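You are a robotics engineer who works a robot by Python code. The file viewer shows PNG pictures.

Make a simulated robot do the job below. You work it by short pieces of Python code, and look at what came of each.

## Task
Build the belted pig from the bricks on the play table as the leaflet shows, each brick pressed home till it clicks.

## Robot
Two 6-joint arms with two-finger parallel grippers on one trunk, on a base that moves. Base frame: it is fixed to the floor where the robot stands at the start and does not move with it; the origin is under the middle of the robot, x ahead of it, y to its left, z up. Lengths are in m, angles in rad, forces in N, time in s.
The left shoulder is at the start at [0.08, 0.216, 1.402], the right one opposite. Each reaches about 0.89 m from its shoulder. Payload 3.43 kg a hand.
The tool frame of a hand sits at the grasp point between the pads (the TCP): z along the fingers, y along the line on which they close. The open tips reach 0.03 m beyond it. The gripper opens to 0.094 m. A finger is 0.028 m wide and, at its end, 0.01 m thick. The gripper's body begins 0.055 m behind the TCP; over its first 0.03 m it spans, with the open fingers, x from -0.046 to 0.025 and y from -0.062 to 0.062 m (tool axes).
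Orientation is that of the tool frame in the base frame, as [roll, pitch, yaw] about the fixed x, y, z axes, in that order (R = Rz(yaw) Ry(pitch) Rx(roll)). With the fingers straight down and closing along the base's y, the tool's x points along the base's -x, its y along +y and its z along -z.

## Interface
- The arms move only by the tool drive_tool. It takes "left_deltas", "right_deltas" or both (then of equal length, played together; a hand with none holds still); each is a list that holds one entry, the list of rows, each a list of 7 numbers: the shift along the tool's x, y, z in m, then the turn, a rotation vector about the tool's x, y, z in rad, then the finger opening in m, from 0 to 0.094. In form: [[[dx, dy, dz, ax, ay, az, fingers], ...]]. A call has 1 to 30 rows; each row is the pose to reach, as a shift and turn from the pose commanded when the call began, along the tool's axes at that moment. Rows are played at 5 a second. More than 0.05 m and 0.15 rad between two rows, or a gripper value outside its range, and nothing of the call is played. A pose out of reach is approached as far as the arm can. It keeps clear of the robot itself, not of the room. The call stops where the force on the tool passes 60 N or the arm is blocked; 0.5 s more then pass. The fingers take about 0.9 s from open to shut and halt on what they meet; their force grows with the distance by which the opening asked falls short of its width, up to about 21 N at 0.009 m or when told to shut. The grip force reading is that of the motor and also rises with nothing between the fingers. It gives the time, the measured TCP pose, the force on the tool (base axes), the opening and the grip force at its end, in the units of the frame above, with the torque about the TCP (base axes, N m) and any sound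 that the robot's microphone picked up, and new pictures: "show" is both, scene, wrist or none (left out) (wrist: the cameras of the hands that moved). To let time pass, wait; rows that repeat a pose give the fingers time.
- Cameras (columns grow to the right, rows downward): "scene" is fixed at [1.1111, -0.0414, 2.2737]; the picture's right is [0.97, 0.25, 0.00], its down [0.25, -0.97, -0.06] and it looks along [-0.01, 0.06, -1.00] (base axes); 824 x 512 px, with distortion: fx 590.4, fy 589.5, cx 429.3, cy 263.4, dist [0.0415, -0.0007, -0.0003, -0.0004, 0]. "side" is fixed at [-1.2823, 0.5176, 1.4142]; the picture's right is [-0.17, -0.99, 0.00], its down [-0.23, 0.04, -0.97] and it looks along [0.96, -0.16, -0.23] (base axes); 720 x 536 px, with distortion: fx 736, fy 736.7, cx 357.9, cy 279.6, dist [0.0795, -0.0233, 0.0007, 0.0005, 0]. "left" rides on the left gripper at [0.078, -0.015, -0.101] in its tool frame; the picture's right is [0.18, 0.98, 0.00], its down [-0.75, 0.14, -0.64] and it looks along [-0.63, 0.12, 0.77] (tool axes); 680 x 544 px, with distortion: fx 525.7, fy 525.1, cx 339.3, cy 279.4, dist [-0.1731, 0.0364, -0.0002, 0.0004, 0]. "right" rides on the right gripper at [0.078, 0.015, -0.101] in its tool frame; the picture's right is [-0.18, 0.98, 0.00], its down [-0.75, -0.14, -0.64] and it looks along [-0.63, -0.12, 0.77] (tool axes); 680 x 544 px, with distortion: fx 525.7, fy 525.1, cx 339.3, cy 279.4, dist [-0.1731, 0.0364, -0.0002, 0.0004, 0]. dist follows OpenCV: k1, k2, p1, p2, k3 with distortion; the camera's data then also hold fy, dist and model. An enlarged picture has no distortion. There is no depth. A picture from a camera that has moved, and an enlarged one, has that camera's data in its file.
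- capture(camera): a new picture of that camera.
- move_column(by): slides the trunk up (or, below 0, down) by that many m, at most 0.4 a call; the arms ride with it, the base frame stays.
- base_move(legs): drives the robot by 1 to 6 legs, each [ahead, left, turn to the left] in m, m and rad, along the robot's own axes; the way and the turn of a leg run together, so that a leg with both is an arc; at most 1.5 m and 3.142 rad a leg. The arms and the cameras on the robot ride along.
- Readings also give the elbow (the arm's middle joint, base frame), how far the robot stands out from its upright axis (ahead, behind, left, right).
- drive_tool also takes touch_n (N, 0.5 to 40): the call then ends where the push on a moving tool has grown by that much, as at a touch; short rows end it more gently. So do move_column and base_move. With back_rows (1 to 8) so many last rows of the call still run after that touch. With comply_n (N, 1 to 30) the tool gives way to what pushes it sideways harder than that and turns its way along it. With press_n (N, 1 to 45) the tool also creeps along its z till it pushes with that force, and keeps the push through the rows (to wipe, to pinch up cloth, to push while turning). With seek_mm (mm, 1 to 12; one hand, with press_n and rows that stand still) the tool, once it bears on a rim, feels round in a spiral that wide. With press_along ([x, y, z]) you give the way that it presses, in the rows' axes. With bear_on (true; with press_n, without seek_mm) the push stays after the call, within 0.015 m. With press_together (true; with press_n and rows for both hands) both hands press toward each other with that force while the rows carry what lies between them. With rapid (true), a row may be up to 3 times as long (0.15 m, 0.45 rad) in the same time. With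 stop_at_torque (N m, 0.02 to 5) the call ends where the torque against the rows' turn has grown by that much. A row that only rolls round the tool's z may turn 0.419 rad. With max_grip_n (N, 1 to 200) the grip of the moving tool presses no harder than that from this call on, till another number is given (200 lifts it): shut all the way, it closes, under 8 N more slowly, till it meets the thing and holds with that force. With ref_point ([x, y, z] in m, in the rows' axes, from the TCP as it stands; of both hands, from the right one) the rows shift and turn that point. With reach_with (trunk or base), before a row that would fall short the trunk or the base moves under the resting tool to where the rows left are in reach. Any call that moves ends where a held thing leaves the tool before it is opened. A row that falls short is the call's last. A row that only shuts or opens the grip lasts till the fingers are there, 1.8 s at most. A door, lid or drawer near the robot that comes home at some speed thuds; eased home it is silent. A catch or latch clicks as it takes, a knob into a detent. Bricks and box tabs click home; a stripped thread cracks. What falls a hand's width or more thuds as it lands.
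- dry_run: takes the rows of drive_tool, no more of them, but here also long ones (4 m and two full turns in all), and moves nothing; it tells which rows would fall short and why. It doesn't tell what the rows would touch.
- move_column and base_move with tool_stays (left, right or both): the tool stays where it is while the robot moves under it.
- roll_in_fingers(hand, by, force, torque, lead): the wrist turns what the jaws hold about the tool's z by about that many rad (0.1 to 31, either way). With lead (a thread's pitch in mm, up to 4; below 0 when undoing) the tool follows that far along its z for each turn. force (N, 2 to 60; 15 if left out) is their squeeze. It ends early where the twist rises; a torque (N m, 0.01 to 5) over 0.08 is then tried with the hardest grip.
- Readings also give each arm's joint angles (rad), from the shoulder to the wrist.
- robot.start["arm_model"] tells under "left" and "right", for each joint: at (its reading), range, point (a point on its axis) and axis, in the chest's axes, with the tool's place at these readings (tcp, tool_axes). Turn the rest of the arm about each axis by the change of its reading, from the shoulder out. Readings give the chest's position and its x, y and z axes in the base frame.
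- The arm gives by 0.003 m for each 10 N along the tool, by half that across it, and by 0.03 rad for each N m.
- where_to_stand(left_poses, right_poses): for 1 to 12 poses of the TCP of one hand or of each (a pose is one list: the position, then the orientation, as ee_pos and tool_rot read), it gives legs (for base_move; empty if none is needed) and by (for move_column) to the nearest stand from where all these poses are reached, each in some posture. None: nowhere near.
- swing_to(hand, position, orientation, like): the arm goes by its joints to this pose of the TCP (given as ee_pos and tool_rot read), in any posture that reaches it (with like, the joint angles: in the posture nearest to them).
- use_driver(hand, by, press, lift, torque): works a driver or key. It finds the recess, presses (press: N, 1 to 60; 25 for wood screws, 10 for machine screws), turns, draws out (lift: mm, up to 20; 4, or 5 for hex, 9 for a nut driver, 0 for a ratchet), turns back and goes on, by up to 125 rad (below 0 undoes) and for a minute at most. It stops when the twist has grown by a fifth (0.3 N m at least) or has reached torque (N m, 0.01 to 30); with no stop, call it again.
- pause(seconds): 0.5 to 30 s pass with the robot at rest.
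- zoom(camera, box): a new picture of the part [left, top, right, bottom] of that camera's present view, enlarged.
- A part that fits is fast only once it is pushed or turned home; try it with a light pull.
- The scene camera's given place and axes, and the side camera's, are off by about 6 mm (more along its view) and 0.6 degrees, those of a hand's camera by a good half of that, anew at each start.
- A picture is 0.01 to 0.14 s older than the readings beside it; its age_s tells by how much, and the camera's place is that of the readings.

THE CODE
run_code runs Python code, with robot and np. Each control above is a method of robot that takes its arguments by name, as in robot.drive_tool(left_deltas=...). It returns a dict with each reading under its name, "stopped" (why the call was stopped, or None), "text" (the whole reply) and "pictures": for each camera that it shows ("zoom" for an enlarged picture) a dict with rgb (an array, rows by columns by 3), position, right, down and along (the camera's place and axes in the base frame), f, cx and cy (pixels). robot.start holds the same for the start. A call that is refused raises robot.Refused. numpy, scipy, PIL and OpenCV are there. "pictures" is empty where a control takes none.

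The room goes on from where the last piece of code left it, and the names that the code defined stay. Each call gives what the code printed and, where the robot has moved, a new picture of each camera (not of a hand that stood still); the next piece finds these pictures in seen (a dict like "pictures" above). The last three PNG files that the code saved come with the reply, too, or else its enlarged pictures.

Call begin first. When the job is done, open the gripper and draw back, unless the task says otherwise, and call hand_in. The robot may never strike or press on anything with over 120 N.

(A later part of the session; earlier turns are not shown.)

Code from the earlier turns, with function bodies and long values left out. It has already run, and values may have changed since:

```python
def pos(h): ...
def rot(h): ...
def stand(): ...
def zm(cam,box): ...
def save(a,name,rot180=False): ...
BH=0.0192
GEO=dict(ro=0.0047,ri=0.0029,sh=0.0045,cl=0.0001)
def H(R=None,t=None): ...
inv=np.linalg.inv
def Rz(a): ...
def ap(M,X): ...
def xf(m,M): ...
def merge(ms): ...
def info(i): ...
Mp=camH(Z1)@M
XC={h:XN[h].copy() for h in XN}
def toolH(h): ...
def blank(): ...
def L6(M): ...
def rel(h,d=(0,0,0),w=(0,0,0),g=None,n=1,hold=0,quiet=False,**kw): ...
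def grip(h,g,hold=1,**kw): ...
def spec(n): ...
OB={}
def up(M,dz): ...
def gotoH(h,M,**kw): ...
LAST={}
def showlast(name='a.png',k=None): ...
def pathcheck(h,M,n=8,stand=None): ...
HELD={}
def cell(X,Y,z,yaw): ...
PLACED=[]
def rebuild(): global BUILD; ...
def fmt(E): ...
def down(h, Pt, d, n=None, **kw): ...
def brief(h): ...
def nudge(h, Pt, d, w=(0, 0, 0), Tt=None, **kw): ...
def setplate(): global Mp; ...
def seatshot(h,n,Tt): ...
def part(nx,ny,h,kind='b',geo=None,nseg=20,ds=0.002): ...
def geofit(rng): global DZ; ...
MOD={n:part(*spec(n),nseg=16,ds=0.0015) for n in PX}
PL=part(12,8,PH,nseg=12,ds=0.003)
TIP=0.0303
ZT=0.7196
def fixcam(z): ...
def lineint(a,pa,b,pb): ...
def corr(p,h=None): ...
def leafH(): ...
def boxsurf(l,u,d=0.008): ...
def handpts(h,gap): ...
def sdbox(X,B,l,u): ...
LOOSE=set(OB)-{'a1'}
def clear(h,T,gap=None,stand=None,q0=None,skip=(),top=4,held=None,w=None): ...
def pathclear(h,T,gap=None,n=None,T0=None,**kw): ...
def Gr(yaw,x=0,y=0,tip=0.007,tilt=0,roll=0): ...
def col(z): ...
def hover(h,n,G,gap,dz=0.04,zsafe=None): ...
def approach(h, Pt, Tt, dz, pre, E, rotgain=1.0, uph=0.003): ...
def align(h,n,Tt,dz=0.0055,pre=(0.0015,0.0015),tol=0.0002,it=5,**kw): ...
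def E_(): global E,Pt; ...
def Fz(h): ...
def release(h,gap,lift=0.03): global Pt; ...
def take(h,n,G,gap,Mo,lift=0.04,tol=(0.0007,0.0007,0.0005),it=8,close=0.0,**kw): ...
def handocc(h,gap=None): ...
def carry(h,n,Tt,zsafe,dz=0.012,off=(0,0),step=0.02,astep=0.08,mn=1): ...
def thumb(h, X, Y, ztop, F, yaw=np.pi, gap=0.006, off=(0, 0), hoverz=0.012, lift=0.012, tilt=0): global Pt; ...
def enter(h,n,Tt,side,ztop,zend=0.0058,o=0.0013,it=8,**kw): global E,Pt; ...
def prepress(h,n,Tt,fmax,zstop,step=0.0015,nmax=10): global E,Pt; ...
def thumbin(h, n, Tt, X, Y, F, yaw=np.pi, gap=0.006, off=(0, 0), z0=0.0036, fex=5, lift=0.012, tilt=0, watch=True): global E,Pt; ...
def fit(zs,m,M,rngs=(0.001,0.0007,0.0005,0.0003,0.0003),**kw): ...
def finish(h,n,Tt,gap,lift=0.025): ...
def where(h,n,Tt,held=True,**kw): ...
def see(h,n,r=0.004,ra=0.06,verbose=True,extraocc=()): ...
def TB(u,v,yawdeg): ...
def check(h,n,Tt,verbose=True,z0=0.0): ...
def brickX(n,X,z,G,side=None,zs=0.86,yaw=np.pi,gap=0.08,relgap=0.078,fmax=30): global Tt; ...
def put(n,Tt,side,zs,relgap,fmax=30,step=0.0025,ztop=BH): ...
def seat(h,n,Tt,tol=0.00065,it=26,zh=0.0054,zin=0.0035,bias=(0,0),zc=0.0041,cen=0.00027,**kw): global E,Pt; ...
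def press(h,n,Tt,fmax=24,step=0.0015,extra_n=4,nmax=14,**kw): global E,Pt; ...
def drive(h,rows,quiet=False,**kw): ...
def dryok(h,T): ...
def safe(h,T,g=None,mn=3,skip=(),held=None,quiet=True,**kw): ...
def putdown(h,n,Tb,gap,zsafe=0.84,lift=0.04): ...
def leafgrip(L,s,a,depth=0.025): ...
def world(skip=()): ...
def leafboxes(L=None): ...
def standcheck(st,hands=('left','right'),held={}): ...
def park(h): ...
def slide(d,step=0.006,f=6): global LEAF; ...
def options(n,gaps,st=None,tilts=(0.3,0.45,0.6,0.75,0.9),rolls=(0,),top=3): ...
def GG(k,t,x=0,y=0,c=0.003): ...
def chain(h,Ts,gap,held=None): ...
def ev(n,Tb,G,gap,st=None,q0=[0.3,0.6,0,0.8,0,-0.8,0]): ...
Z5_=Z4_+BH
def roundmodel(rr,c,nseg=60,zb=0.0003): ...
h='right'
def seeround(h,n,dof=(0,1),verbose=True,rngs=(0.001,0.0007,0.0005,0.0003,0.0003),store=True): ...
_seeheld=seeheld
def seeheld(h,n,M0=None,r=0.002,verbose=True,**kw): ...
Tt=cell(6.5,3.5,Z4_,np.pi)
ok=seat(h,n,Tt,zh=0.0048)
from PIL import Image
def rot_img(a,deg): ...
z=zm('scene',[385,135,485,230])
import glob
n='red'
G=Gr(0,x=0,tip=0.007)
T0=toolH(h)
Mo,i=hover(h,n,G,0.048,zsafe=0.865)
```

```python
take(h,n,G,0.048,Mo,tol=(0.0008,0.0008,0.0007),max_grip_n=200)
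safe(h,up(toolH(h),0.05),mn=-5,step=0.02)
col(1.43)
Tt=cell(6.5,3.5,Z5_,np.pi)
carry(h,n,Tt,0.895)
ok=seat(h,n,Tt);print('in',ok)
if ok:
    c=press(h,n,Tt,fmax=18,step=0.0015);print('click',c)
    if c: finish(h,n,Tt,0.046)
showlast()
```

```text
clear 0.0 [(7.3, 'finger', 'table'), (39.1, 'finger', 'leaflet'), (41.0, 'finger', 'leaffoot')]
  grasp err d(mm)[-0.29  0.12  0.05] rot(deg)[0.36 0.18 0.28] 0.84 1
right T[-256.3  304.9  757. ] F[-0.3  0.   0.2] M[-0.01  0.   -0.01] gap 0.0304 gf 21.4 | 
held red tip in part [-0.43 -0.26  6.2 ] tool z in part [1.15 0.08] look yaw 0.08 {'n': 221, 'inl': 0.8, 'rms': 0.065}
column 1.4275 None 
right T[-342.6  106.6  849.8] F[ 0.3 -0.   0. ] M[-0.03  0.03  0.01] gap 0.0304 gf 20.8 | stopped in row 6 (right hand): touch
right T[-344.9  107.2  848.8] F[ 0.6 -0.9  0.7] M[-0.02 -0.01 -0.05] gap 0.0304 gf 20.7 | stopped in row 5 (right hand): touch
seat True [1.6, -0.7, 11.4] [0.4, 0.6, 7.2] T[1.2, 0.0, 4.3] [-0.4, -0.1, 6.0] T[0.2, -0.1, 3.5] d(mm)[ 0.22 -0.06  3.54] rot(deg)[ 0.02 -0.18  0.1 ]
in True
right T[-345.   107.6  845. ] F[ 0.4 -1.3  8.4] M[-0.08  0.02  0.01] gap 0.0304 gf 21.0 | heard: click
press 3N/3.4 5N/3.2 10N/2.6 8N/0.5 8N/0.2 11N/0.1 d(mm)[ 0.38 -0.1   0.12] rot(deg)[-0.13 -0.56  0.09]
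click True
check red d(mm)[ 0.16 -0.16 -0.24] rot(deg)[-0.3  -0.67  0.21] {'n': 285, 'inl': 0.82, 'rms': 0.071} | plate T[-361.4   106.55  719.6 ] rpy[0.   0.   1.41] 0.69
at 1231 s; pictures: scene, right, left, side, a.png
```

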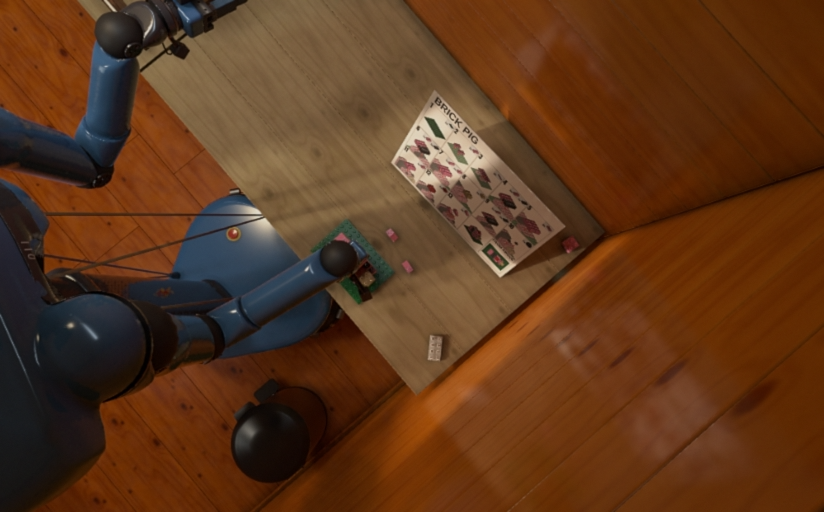

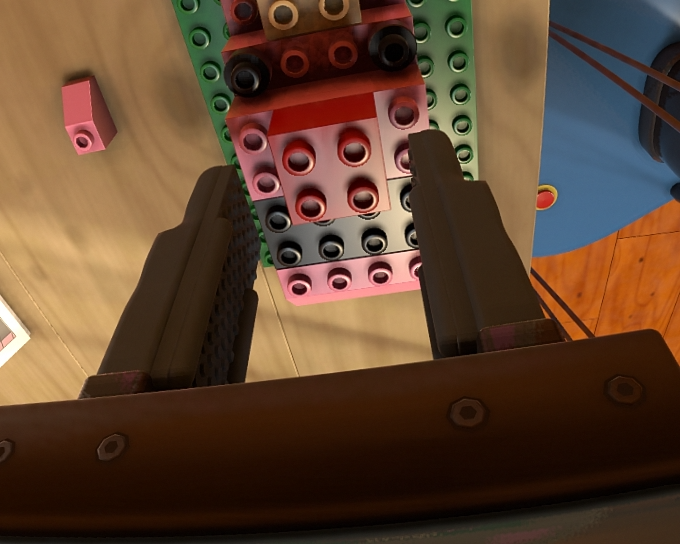

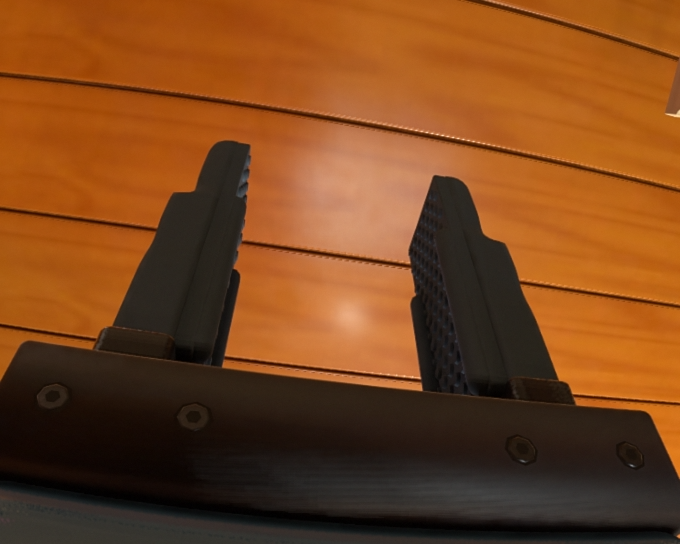

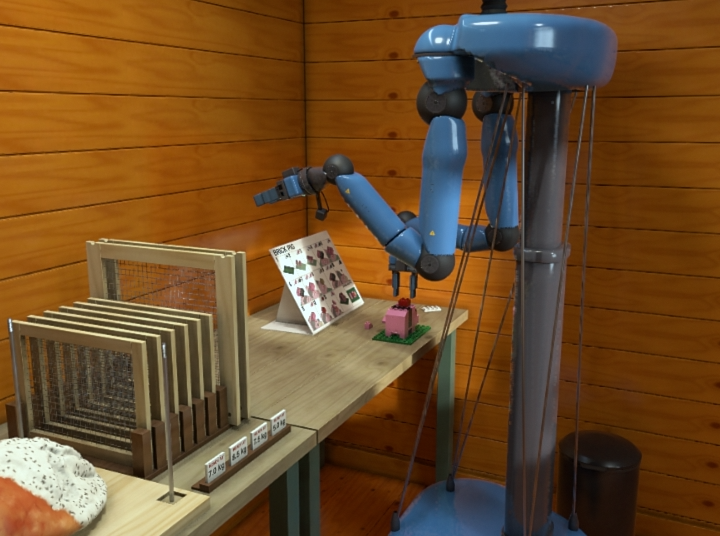

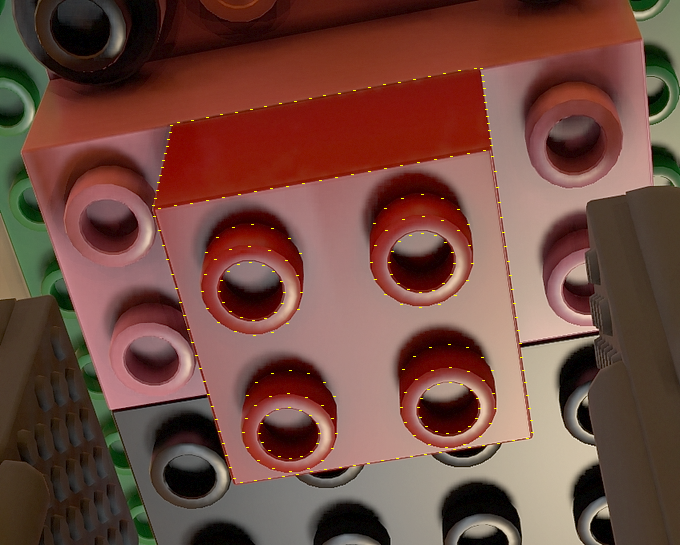

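```python
Gf=Gr(-np.pi/2,y=-0.0078,tip=0.0024);Gn=Gr(-np.pi/2,y=0.0078,tip=0.0024)
Tf=cell(6.5,5,Z5_,np.pi);Tn=cell(6.5,2,Z5_,np.pi)
print('target far',ev('s2',Mp@up(Tf,0.002),Gf,0.031));print('target near',ev('s1',Mp@up(Tn,0.002),Gn,0.031))
T0=toolH(h);safe(h,up(T0,0.91-T0[2,3]),mn=-5)
col(1.40)
print('s2',ev('s2',OB['s2'],Gf,0.046))
print('s1',ev('s1',OB['s1'],Gn,0.046,q0=[0.3,0.3,0,1.1,0,-1.4,2.8]))
print(stand())
blank()
```

```text
target far (0.0, [0.14, -0.14, 1.78, 0.0, -1.64, -0.16], [(0.7, 'finger', 'pigstuds-k3'), (2.0, 'finger', 'pig-red')])
target near (0.0, [0.18, -0.32, 1.93, 0.0, -1.61, -0.2], [(0.7, 'finger', 'pigstuds-k3'), (2.0, 'finger', 'pig-red')])
column 1.4011 None 
s2 (0.0, [0.11, 0.17, 1.22, 0.0, -1.39, -0.11], [(22.1, 'cam', 'pigstuds-red'), (22.3, 'cam', 'pig-red')])
s1 (0.0, [0.35, 0.16, 1.23, 0.0, -1.39, 2.91], [(31.0, 'finger', 'plate'), (36.0, 'finger', 's2')])
[-0.6033 -0.249   0.963   1.4011]
at 1232 s; pictures: scene, right, left, side, z.png
```

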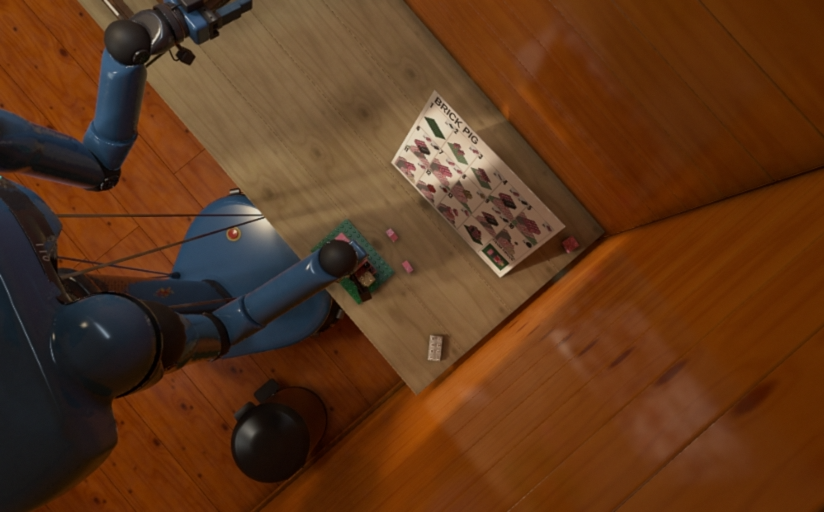

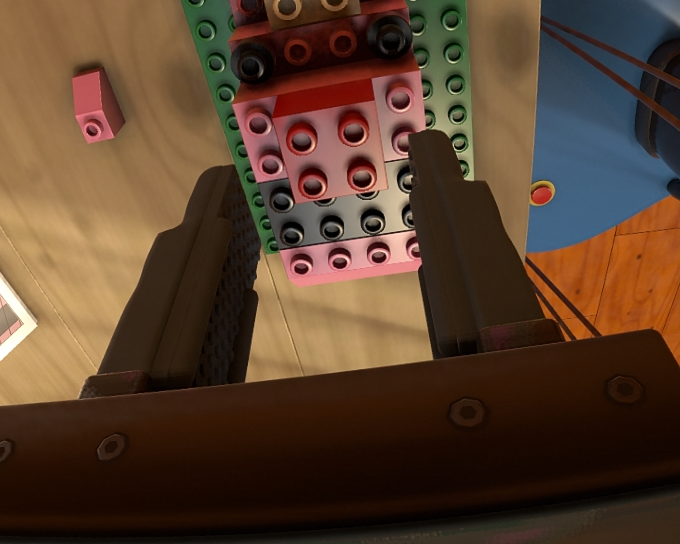

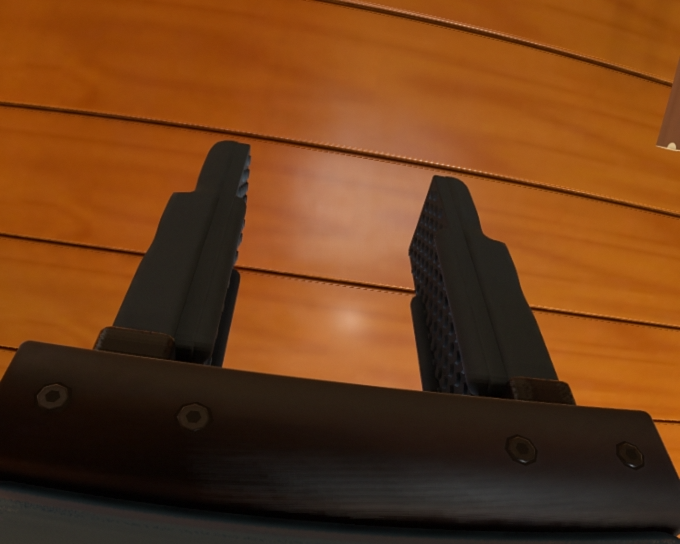

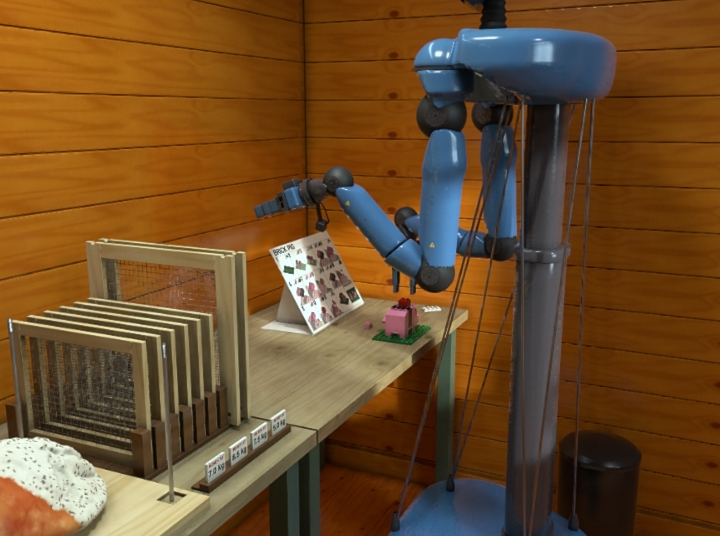

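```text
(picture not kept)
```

```python
n='s2';G=Gf
Mo,i=hover(h,n,G,0.046,zsafe=0.895,dz=0.03)
showlast()
save(zm('side',[330,240,450,350])['rgb'],'b.png')
```

```text
see s2 T[-345.99  230.71  720.55] rpy[   0.     0.  -179.8] {'n': 230, 'inl': 0.85, 'rms': 0.07}
at 1237 s; pictures: scene, right, side, a.png, b.png
```

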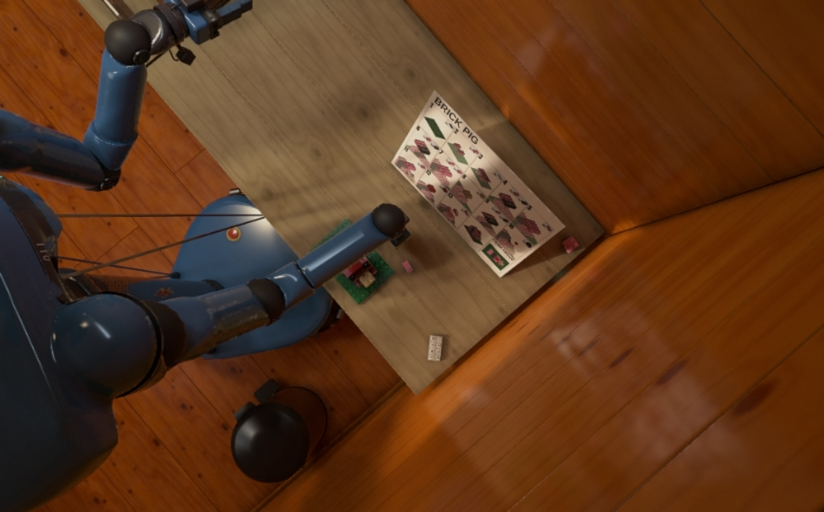

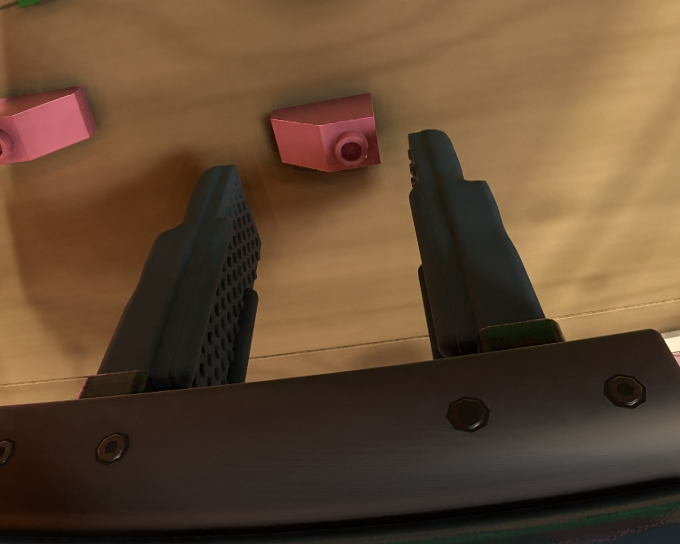

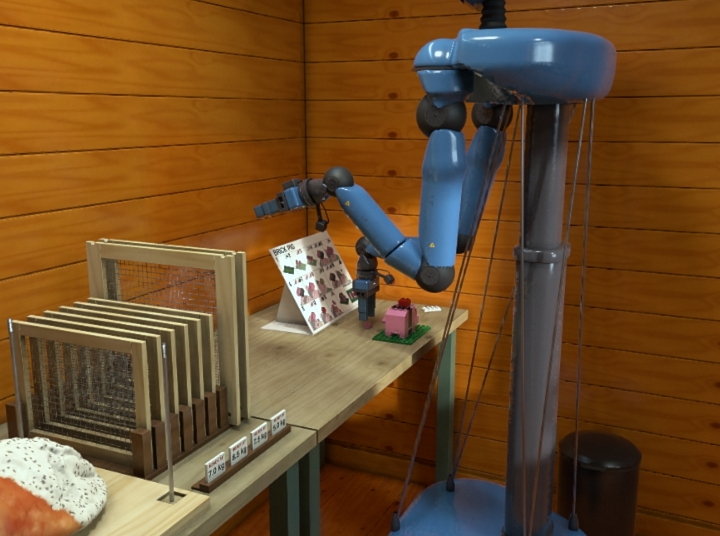

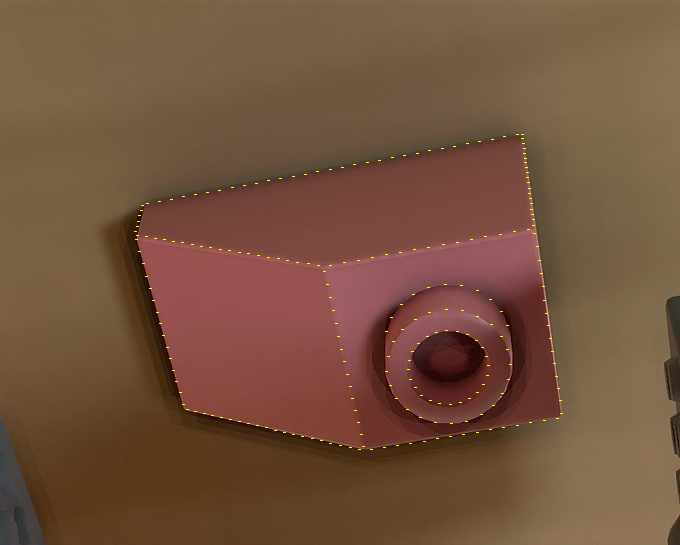

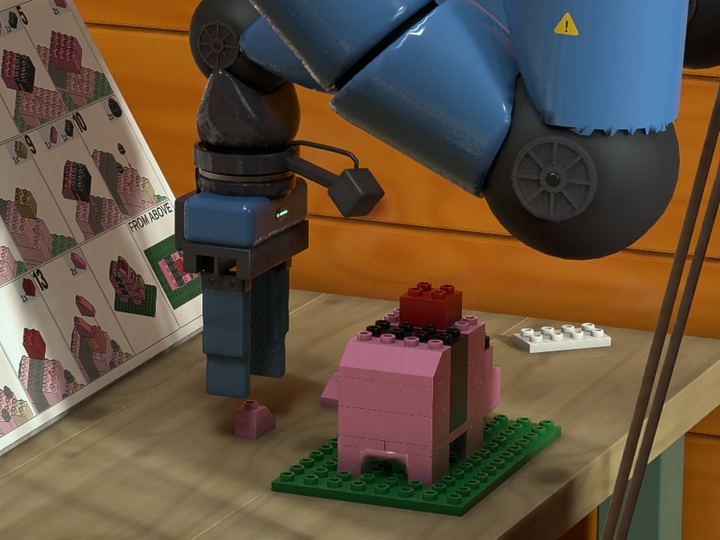

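```python
take(h,n,G,0.046,Mo,lift=0.015,tol=(0.0006,0.0007,0.0004),max_grip_n=11)
showlast()
```

```text
clear 0.0 [(2.7, 'finger', 'table'), (21.5, 'cam', 'pigstuds-red'), (21.8, 'cam', 'pig-red')]
  grasp err d(mm)[-0.48 -0.1   0.33] rot(deg)[-0.07  0.01 -0.17] 0.92 2
right T[-347.2  237.1  753.8] F[-0.  -0.2  0.5] M[0.01 0.01 0.  ] gap 0.0313 gf 10.9 | 
held s2 tip in part [-0.38 -7.13  3.55] tool z in part [-0.21  0.17] look yaw -90.0 {'n': 204, 'inl': 0.8, 'rms': 0.055}
at 1244 s; pictures: scene, right, side, a.png
```

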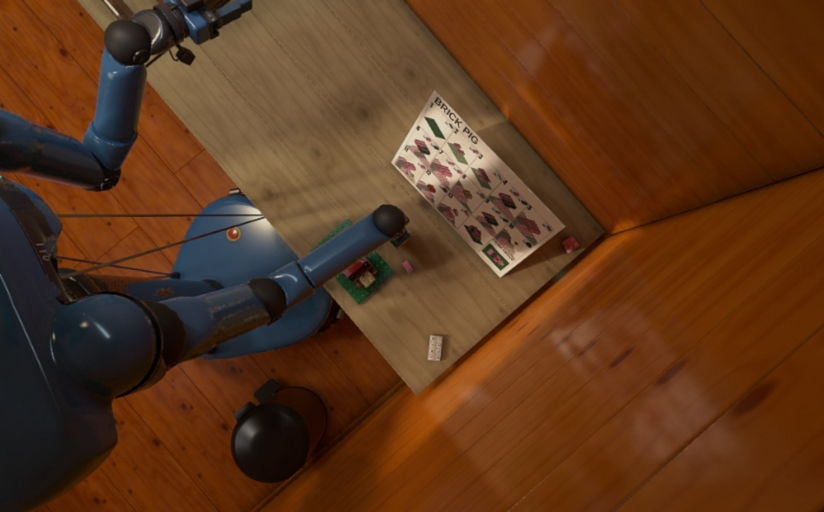

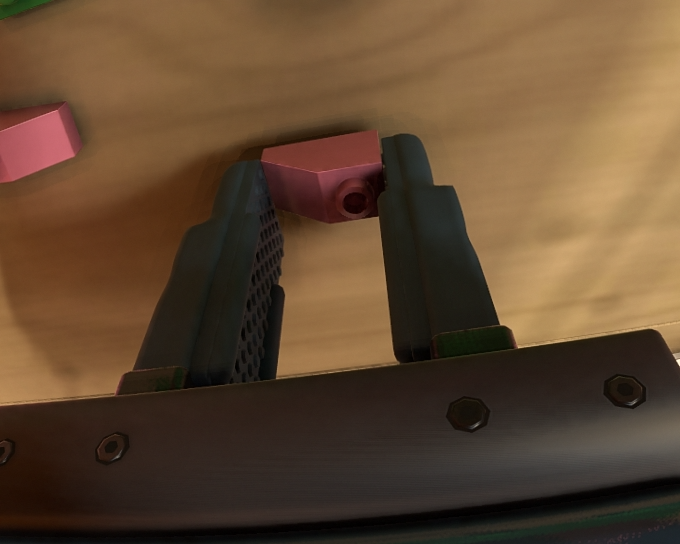

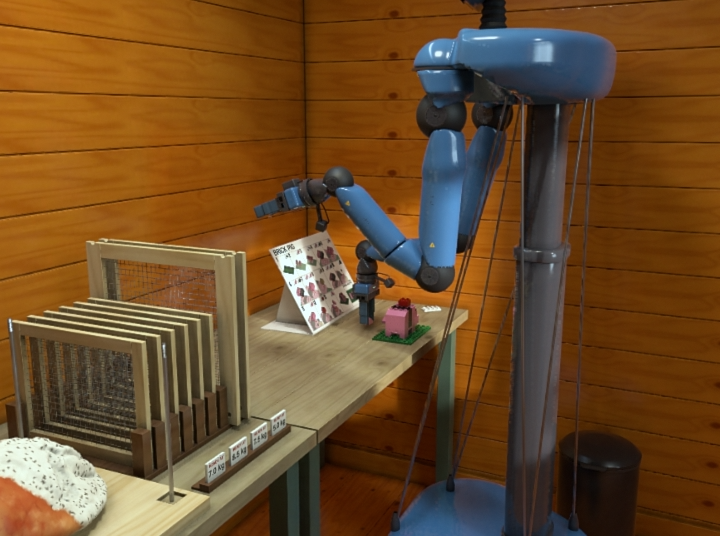

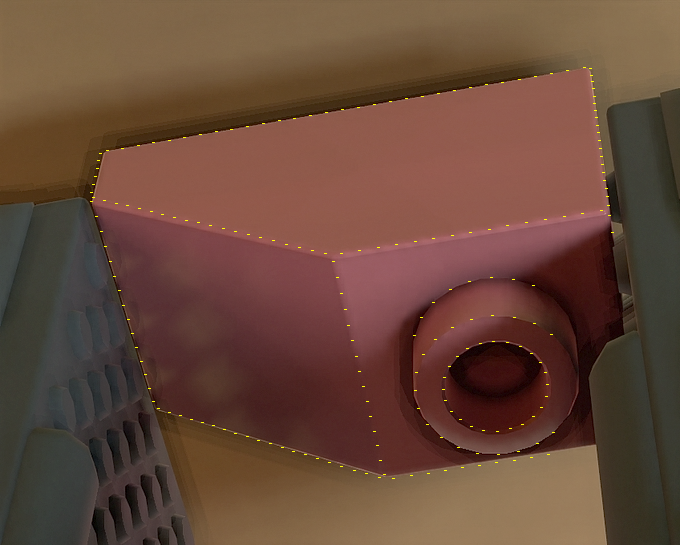

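```python
r=rel(h,rot(h).T@[0,0,-0.018],n=14,touch_n=2);assert r['stopped']
print('tcp z at touch',pos(h)[2])
Ob=toolH(h)@HELD[h];OB[n]=H(Rz(np.arctan2(Ob[1,0],Ob[0,0])),[Ob[0,3],Ob[1,3],ZT]);LOOSE.add(n)
grip(h,0.040,hold=1)
G=Gf=Gr(-np.pi/2,y=-0.0080,tip=0.0015)
for k in range(8):
    Mo,i=see(h,n,r=0.002,verbose=False);x=L6(Mo@G);print(fmt(Mo@G),i['inl'],round(pos(h)[2]*1e3,1))
    if (np.abs(x[:3])<np.array([0.0006,0.0007,0.0004])).all() or k==7:break
    r=rel(h,x[:3]*0.6,hold=2,quiet=True,touch_n=3)
showlast()
```

```text
right T[-347.   236.7  754. ] F[-1.1  0.7  0.3] M[ 0.    0.01 -0.01] gap 0.0313 gf 10.4 | stopped in row 14 (right hand): touch
tcp z at touch 0.754
right T[-346.6  235.9  753.9] F[-0.1 -0.2  0.4] M[-0.01  0.02  0.  ] gap 0.0404 gf 0.1 | 
d(mm)[-0.89  0.63  1.41] rot(deg)[-0.04  0.04 -0.12] 0.93 753.9
d(mm)[-0.02 -0.14 -0.07] rot(deg)[-0.04 -0.06 -0.07] 0.92 753.3
at 1249 s; pictures: scene, right, side, a.png
```

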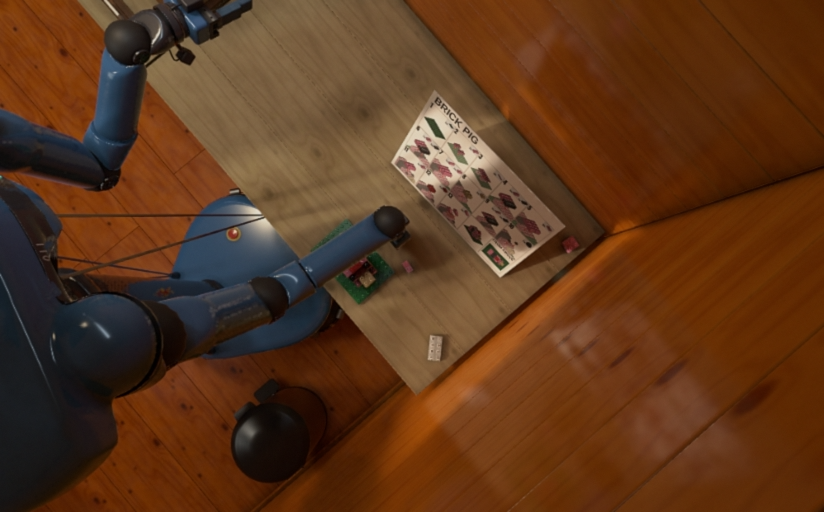

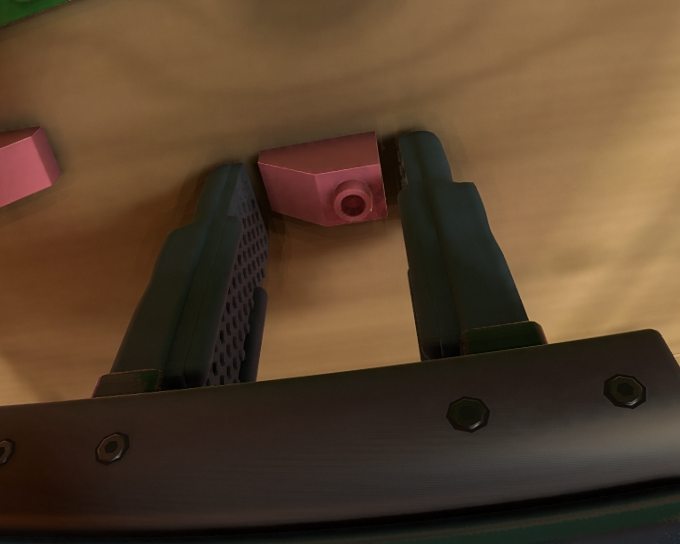

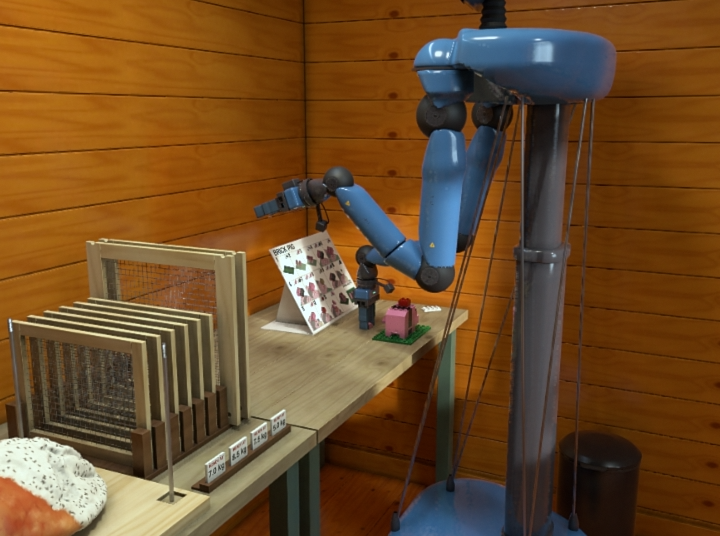

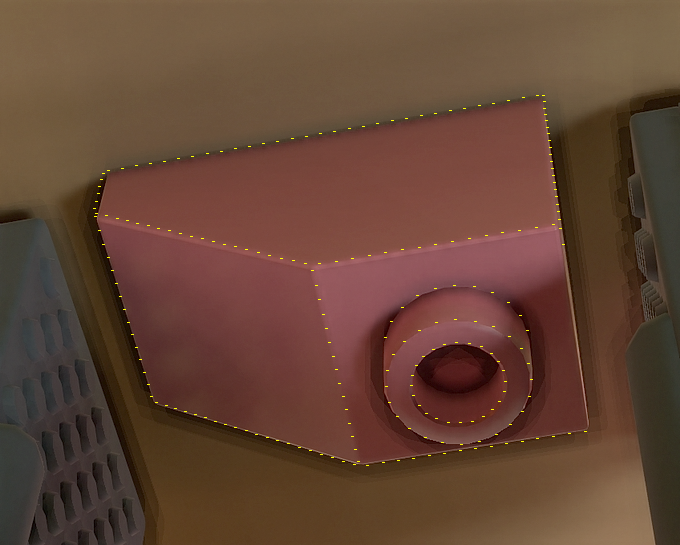

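```python
r=rel(h,rot(h).T@[0,0,-0.005],n=10,touch_n=1.5)
for k in range(2):
    Mo,i=see(h,n,r=0.002,verbose=False);print('tip in part',np.round(ap(inv(Mo),[[0,0,TIP]])[0]*1e3,2),i['inl'],round(pos(h)[2]*1e3,1),Fz(h))
r=rel(h,rot(h).T@[0,0,-0.0008],n=2,hold=2)
Mo,i=see(h,n,r=0.002,verbose=False);print('tip in part',np.round(ap(inv(Mo),[[0,0,TIP]])[0]*1e3,2),i['inl'],round(pos(h)[2]*1e3,1),Fz(h))
blank()
```

```text
right T[-347.6  237.8  750.4] F[0.2 0.1 0.1] M[ 0.01 -0.   -0.01] gap 0.0404 gf 0.1 | stopped in row 9 (right hand): touch
tip in part [ 0.15 -8.21 -1.14] 0.91 750.4 0.1
tip in part [ 0.12 -8.2  -1.17] 0.93 750.4 0.1
right T[-347.7  237.7  750.4] F[ 1.1 -1.5  3.1] M[0.02 0.08 0.01] gap 0.0402 gf 0.0 | 
tip in part [ 0.27 -8.22 -1.21] 0.91 750.4 3.12
at 1252 s; pictures: scene, side, z.png
```

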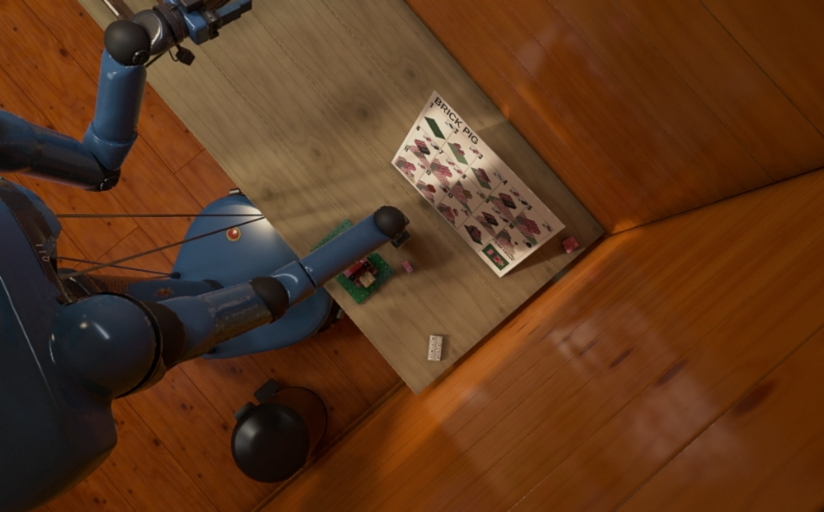

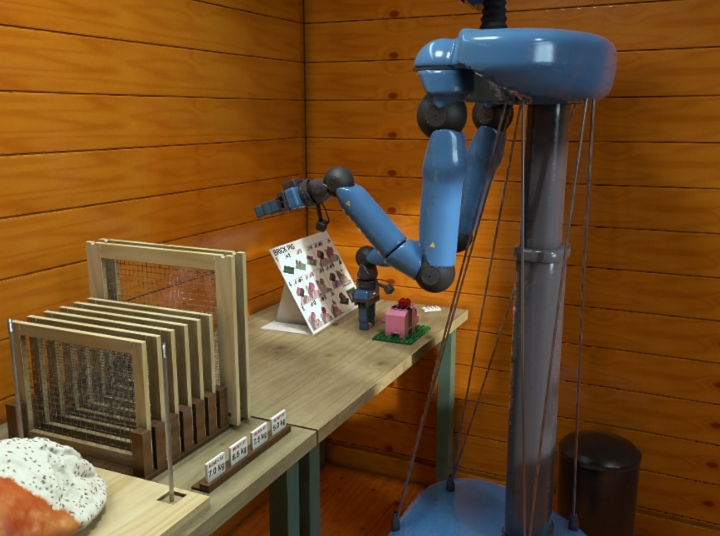

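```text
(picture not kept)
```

```python
zs=LAST['zs'];M0=LAST['items'][0][1];occ=LAST['occ'];ZS_touch=(zs,M0,occ)
rel(h,rot(h).T@[0,0,0.002],n=2,hold=2)
for cl in [0.00005,0.0001,0.00016,0.00023]:
    for zb in [0,0.0003]:
        for lip in [0.0061,0.0064]:
            m=part(2,1,BH,'s',dict(GEO,cl=cl,zb=zb,lip=lip),nseg=40,ds=0.001)
            M,i=fit(zs,m,M0,dof=(0,1,2,5),occ=occ,rngs=(0.0007,0.0005,0.0003,0.0003,0.0002),prior=[.01,.01,.01,1,1,.1])
            print(cl,zb,lip,np.round(ap(inv(XC[h]@M),[[0,0,TIP]])[0]*1e3,2),info(i))
blank()
```

```text
right T[-347.3  238.5  752.4] F[-0.3 -0.1 -0.5] M[ 0.02 -0.02 -0.04] gap 0.0404 gf 0.0 | 
5e-05 0 0.0061 [ 0.48 -7.39 -0.01] {'n': 253, 'inl': 0.9, 'rms': 0.058}
5e-05 0 0.0064 [ 0.49 -7.27  0.26] {'n': 253, 'inl': 0.89, 'rms': 0.055}
5e-05 0.0003 0.0061 [ 0.36 -7.52 -0.24] {'n': 253, 'inl': 0.87, 'rms': 0.063}
5e-05 0.0003 0.0064 [ 0.45 -7.45  0.07] {'n': 253, 'inl': 0.86, 'rms': 0.077}
0.0001 0 0.0061 [ 0.43 -7.61 -0.38] {'n': 253, 'inl': 0.89, 'rms': 0.056}
0.0001 0 0.0064 [ 0.45 -7.48 -0.1 ] {'n': 253, 'inl': 0.86, 'rms': 0.054}
0.0001 0.0003 0.0061 [ 0.33 -7.76 -0.6 ] {'n': 253, 'inl': 0.85, 'rms': 0.066}
0.0001 0.0003 0.0064 [ 0.38 -7.65 -0.31] {'n': 253, 'inl': 0.92, 'rms': 0.078}
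0.00016 0 0.0061 [ 0.37 -7.88 -0.82] {'n': 253, 'inl': 0.87, 'rms': 0.057}
0.00016 0 0.0064 [ 0.39 -7.74 -0.53] {'n': 253, 'inl': 0.87, 'rms': 0.058}
0.00016 0.0003 0.0061 [ 0.32 -8.06 -1.05] {'n': 253, 'inl': 0.83, 'rms': 0.066}
0.00016 0.0003 0.0064 [ 0.31 -7.92 -0.75] {'n': 253, 'inl': 0.92, 'rms': 0.075}
0.00023 0 0.0061 [ 0.3  -8.2  -1.34] {'n': 253, 'inl': 0.86, 'rms': 0.065}
0.00023 0 0.0064 [ 0.31 -8.06 -1.03] {'n': 253, 'inl': 0.92, 'rms': 0.063}
0.00023 0.0003 0.0061 [ 0.26 -8.37 -1.54] {'n': 254, 'inl': 0.87, 'rms': 0.074}
0.00023 0.0003 0.0064 [ 0.25 -8.24 -1.27] {'n': 253, 'inl': 0.92, 'rms': 0.072}
at 1253 s; pictures: scene, side, z.png
```

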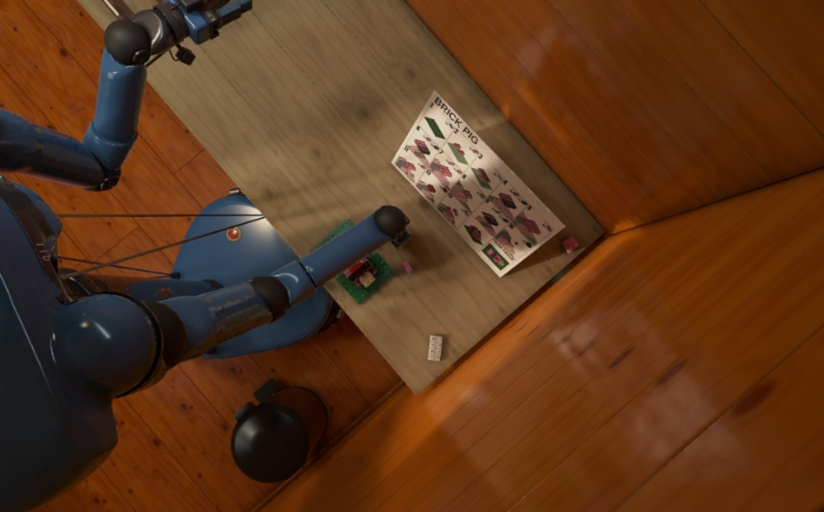

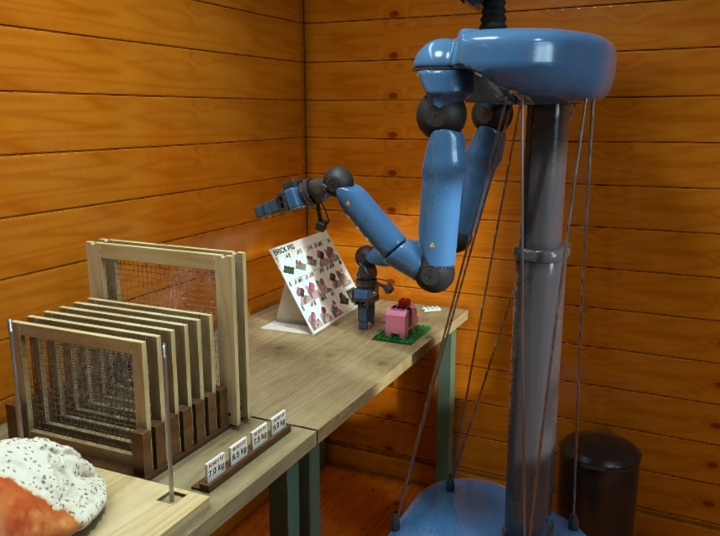

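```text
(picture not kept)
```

```python
GS=dict(GEO,cl=0.0001,zb=0,lip=0.0064)
MOD['s1']=MOD['s2']=part(2,1,BH,'s',GS,nseg=40,ds=0.001)
def rebuild():
    global BUILD
    def mk(n):
        if n[0]=='s': return part(*spec(n),GS,nseg=12,ds=0.002)
        if n in('r1','r2'): return roundmodel(0.00774,0.0004,nseg=16)
        return part(*spec(n),nseg=12,ds=0.002)
    BUILD=merge([PL]+[xf(mk(n),M) for n,M in PLACED])
rebuild()
def seeheld(h,n,M0=None,r=0.002,verbose=True,**kw):
    if MOD[n]['size'][3]=='r': return seeround(h,n,(0,1),verbose=verbose)
    if n in('s1','s2'): return seeround(h,n,(0,1,5),verbose=verbose)
    return _seeheld(h,n,M0=M0,r=r,verbose=verbose,**kw)
G=Gf=Gr(-np.pi/2,y=-0.0080,tip=0.0020)
for k in range(8):
    Mo,i=see(h,n,r=0.002,verbose=False);x=L6(Mo@G);print(fmt(Mo@G),i['inl'],round(pos(h)[2]*1e3,1))
    if (np.abs(x[:3])<np.array([0.0006,0.0007,0.0004])).all() or k==7:break
    r=rel(h,x[:3]*0.6,hold=2,quiet=True)
grip(h,0,hold=2,max_grip_n=12);HELD[h]=Mo;LOOSE.discard(n)
for d in [(0,1,5),(0,1,2,5),range(6)]: seeround(h,n,d,store=(d==(0,1,5)))
rel(h,rot(h).T@[0,0,0.015],n=4,hold=1)
for d in [(0,1,5),(0,1,2,5),range(6)]: seeround(h,n,d,store=(d==(0,1,5)))
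showlast()
```

```text
d(mm)[ 0.81 -0.49 -0.59] rot(deg)[-0.02  0.02  0.02] 0.8 752.4
d(mm)[0.16 0.23 0.27] rot(deg)[-0.07  0.07 -0.08] 0.86 753.1
right T[-346.6  238.   752.3] F[ 0.  -0.1  0.5] M[-0.01 -0.01  0.02] gap 0.0315 gf 10.1 | 
held s2 (0, 1, 5) tip in part [-0.16 -7.9   2.27] tool z in part [-0.07 -0.07] {'n': 241, 'inl': 0.87, 'rms': 0.065}
held s2 (0, 1, 2, 5) tip in part [-0.25 -8.14  1.78] tool z in part [-0.07 -0.07] {'n': 241, 'inl': 0.83, 'rms': 0.052}
held s2 range(0, 6) tip in part [-0.22 -8.1   1.9 ] tool z in part [ 0.03 -0.19] {'n': 241, 'inl': 0.86, 'rms': 0.058}
right T[-348.7  235.8  765.6] F[-0.3  0.5  0.8] M[ 0.03 -0.03  0.03] gap 0.0315 gf 9.8 | 
held s2 (0, 1, 5) tip in part [-0.24 -7.75  2.27] tool z in part [-0.07 -0.07] {'n': 241, 'inl': 0.78, 'rms': 0.07}
held s2 (0, 1, 2, 5) tip in part [-0.22 -7.72  2.35] tool z in part [-0.07 -0.07] {'n': 241, 'inl': 0.82, 'rms': 0.075}
held s2 range(0, 6) tip in part [-0.24 -7.82  1.94] tool z in part [-0.18  0.42] {'n': 241, 'inl': 0.88, 'rms': 0.059}
at 1257 s; pictures: scene, right, side, a.png
```

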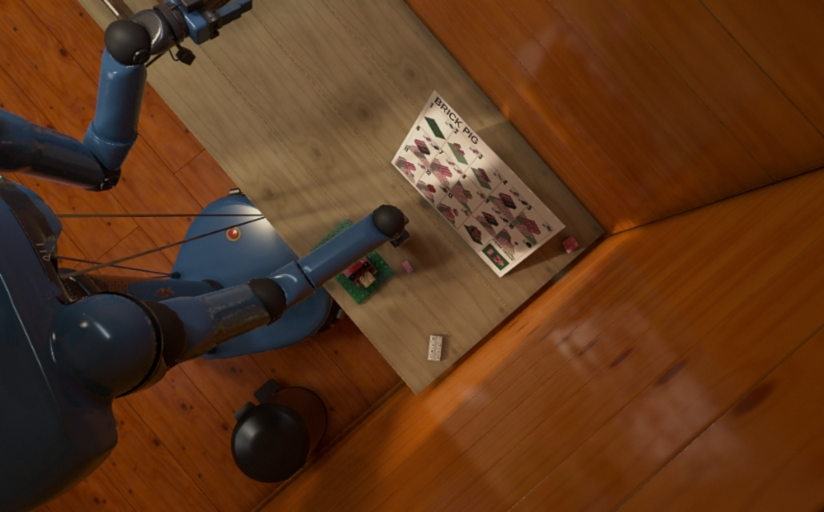

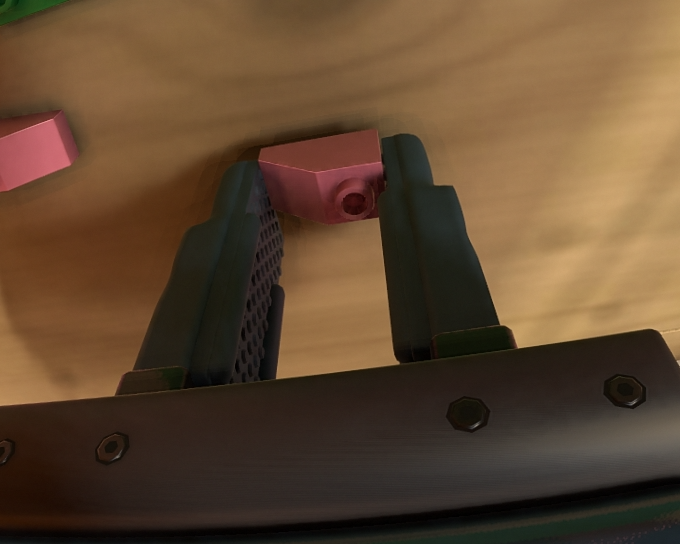

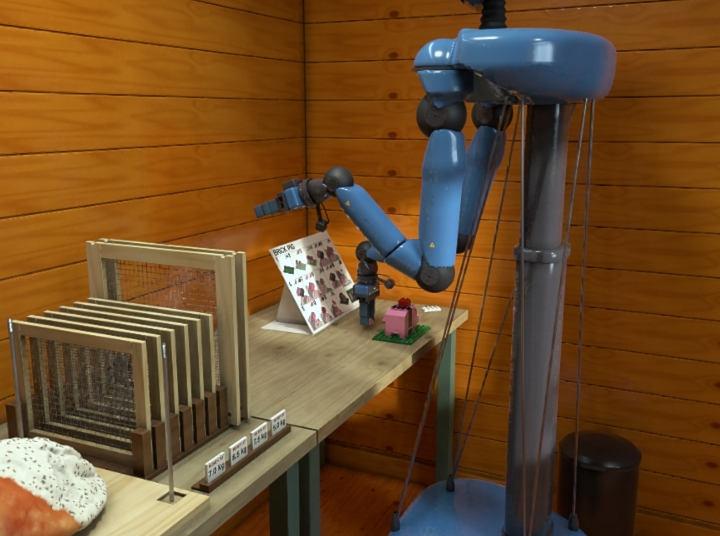

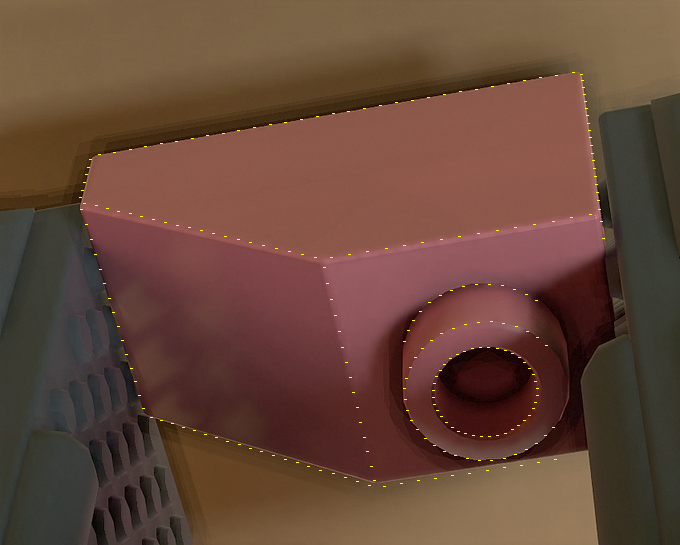

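```python
hd=(n,HELD[h]);T0=toolH(h)
safe(h,up(T0,0.87-T0[2,3]),held=hd,step=0.012,mn=2)
col(1.44)
Tt=Tf
carry(h,n,Tt,0.905,dz=BH+0.007,off=(0,0.002),step=0.012)
Pt,E=where(h,n,Tt)
for d in [(0,1,2,5),range(6)]: seeround(h,n,d,store=False)
Pt,E=where(h,n,Tt)
showlast()
```

```text
column 1.4382 None 
  err d(mm)[ 1.33  1.66 27.07] rot(deg)[ 0.02 -0.16 -0.22] | plate T[-361.18  106.03  720.63] rpy[-0.03  0.13  1.52] 0.79 | held 0.82
held s2 (0, 1, 2, 5) tip in part [-0.17 -7.6   2.6 ] tool z in part [-0.07 -0.07] {'n': 242, 'inl': 0.87, 'rms': 0.077}
held s2 range(0, 6) tip in part [-0.17 -7.63  2.33] tool z in part [-0.06  0.45] {'n': 241, 'inl': 0.88, 'rms': 0.058}
  err d(mm)[ 1.35  1.67 27.07] rot(deg)[ 0.02 -0.15 -0.21] | plate T[-361.18  106.04  720.63] rpy[-0.03  0.13  1.52] 0.78 | held 0.82
at 1263 s; pictures: scene, right, left, side
```

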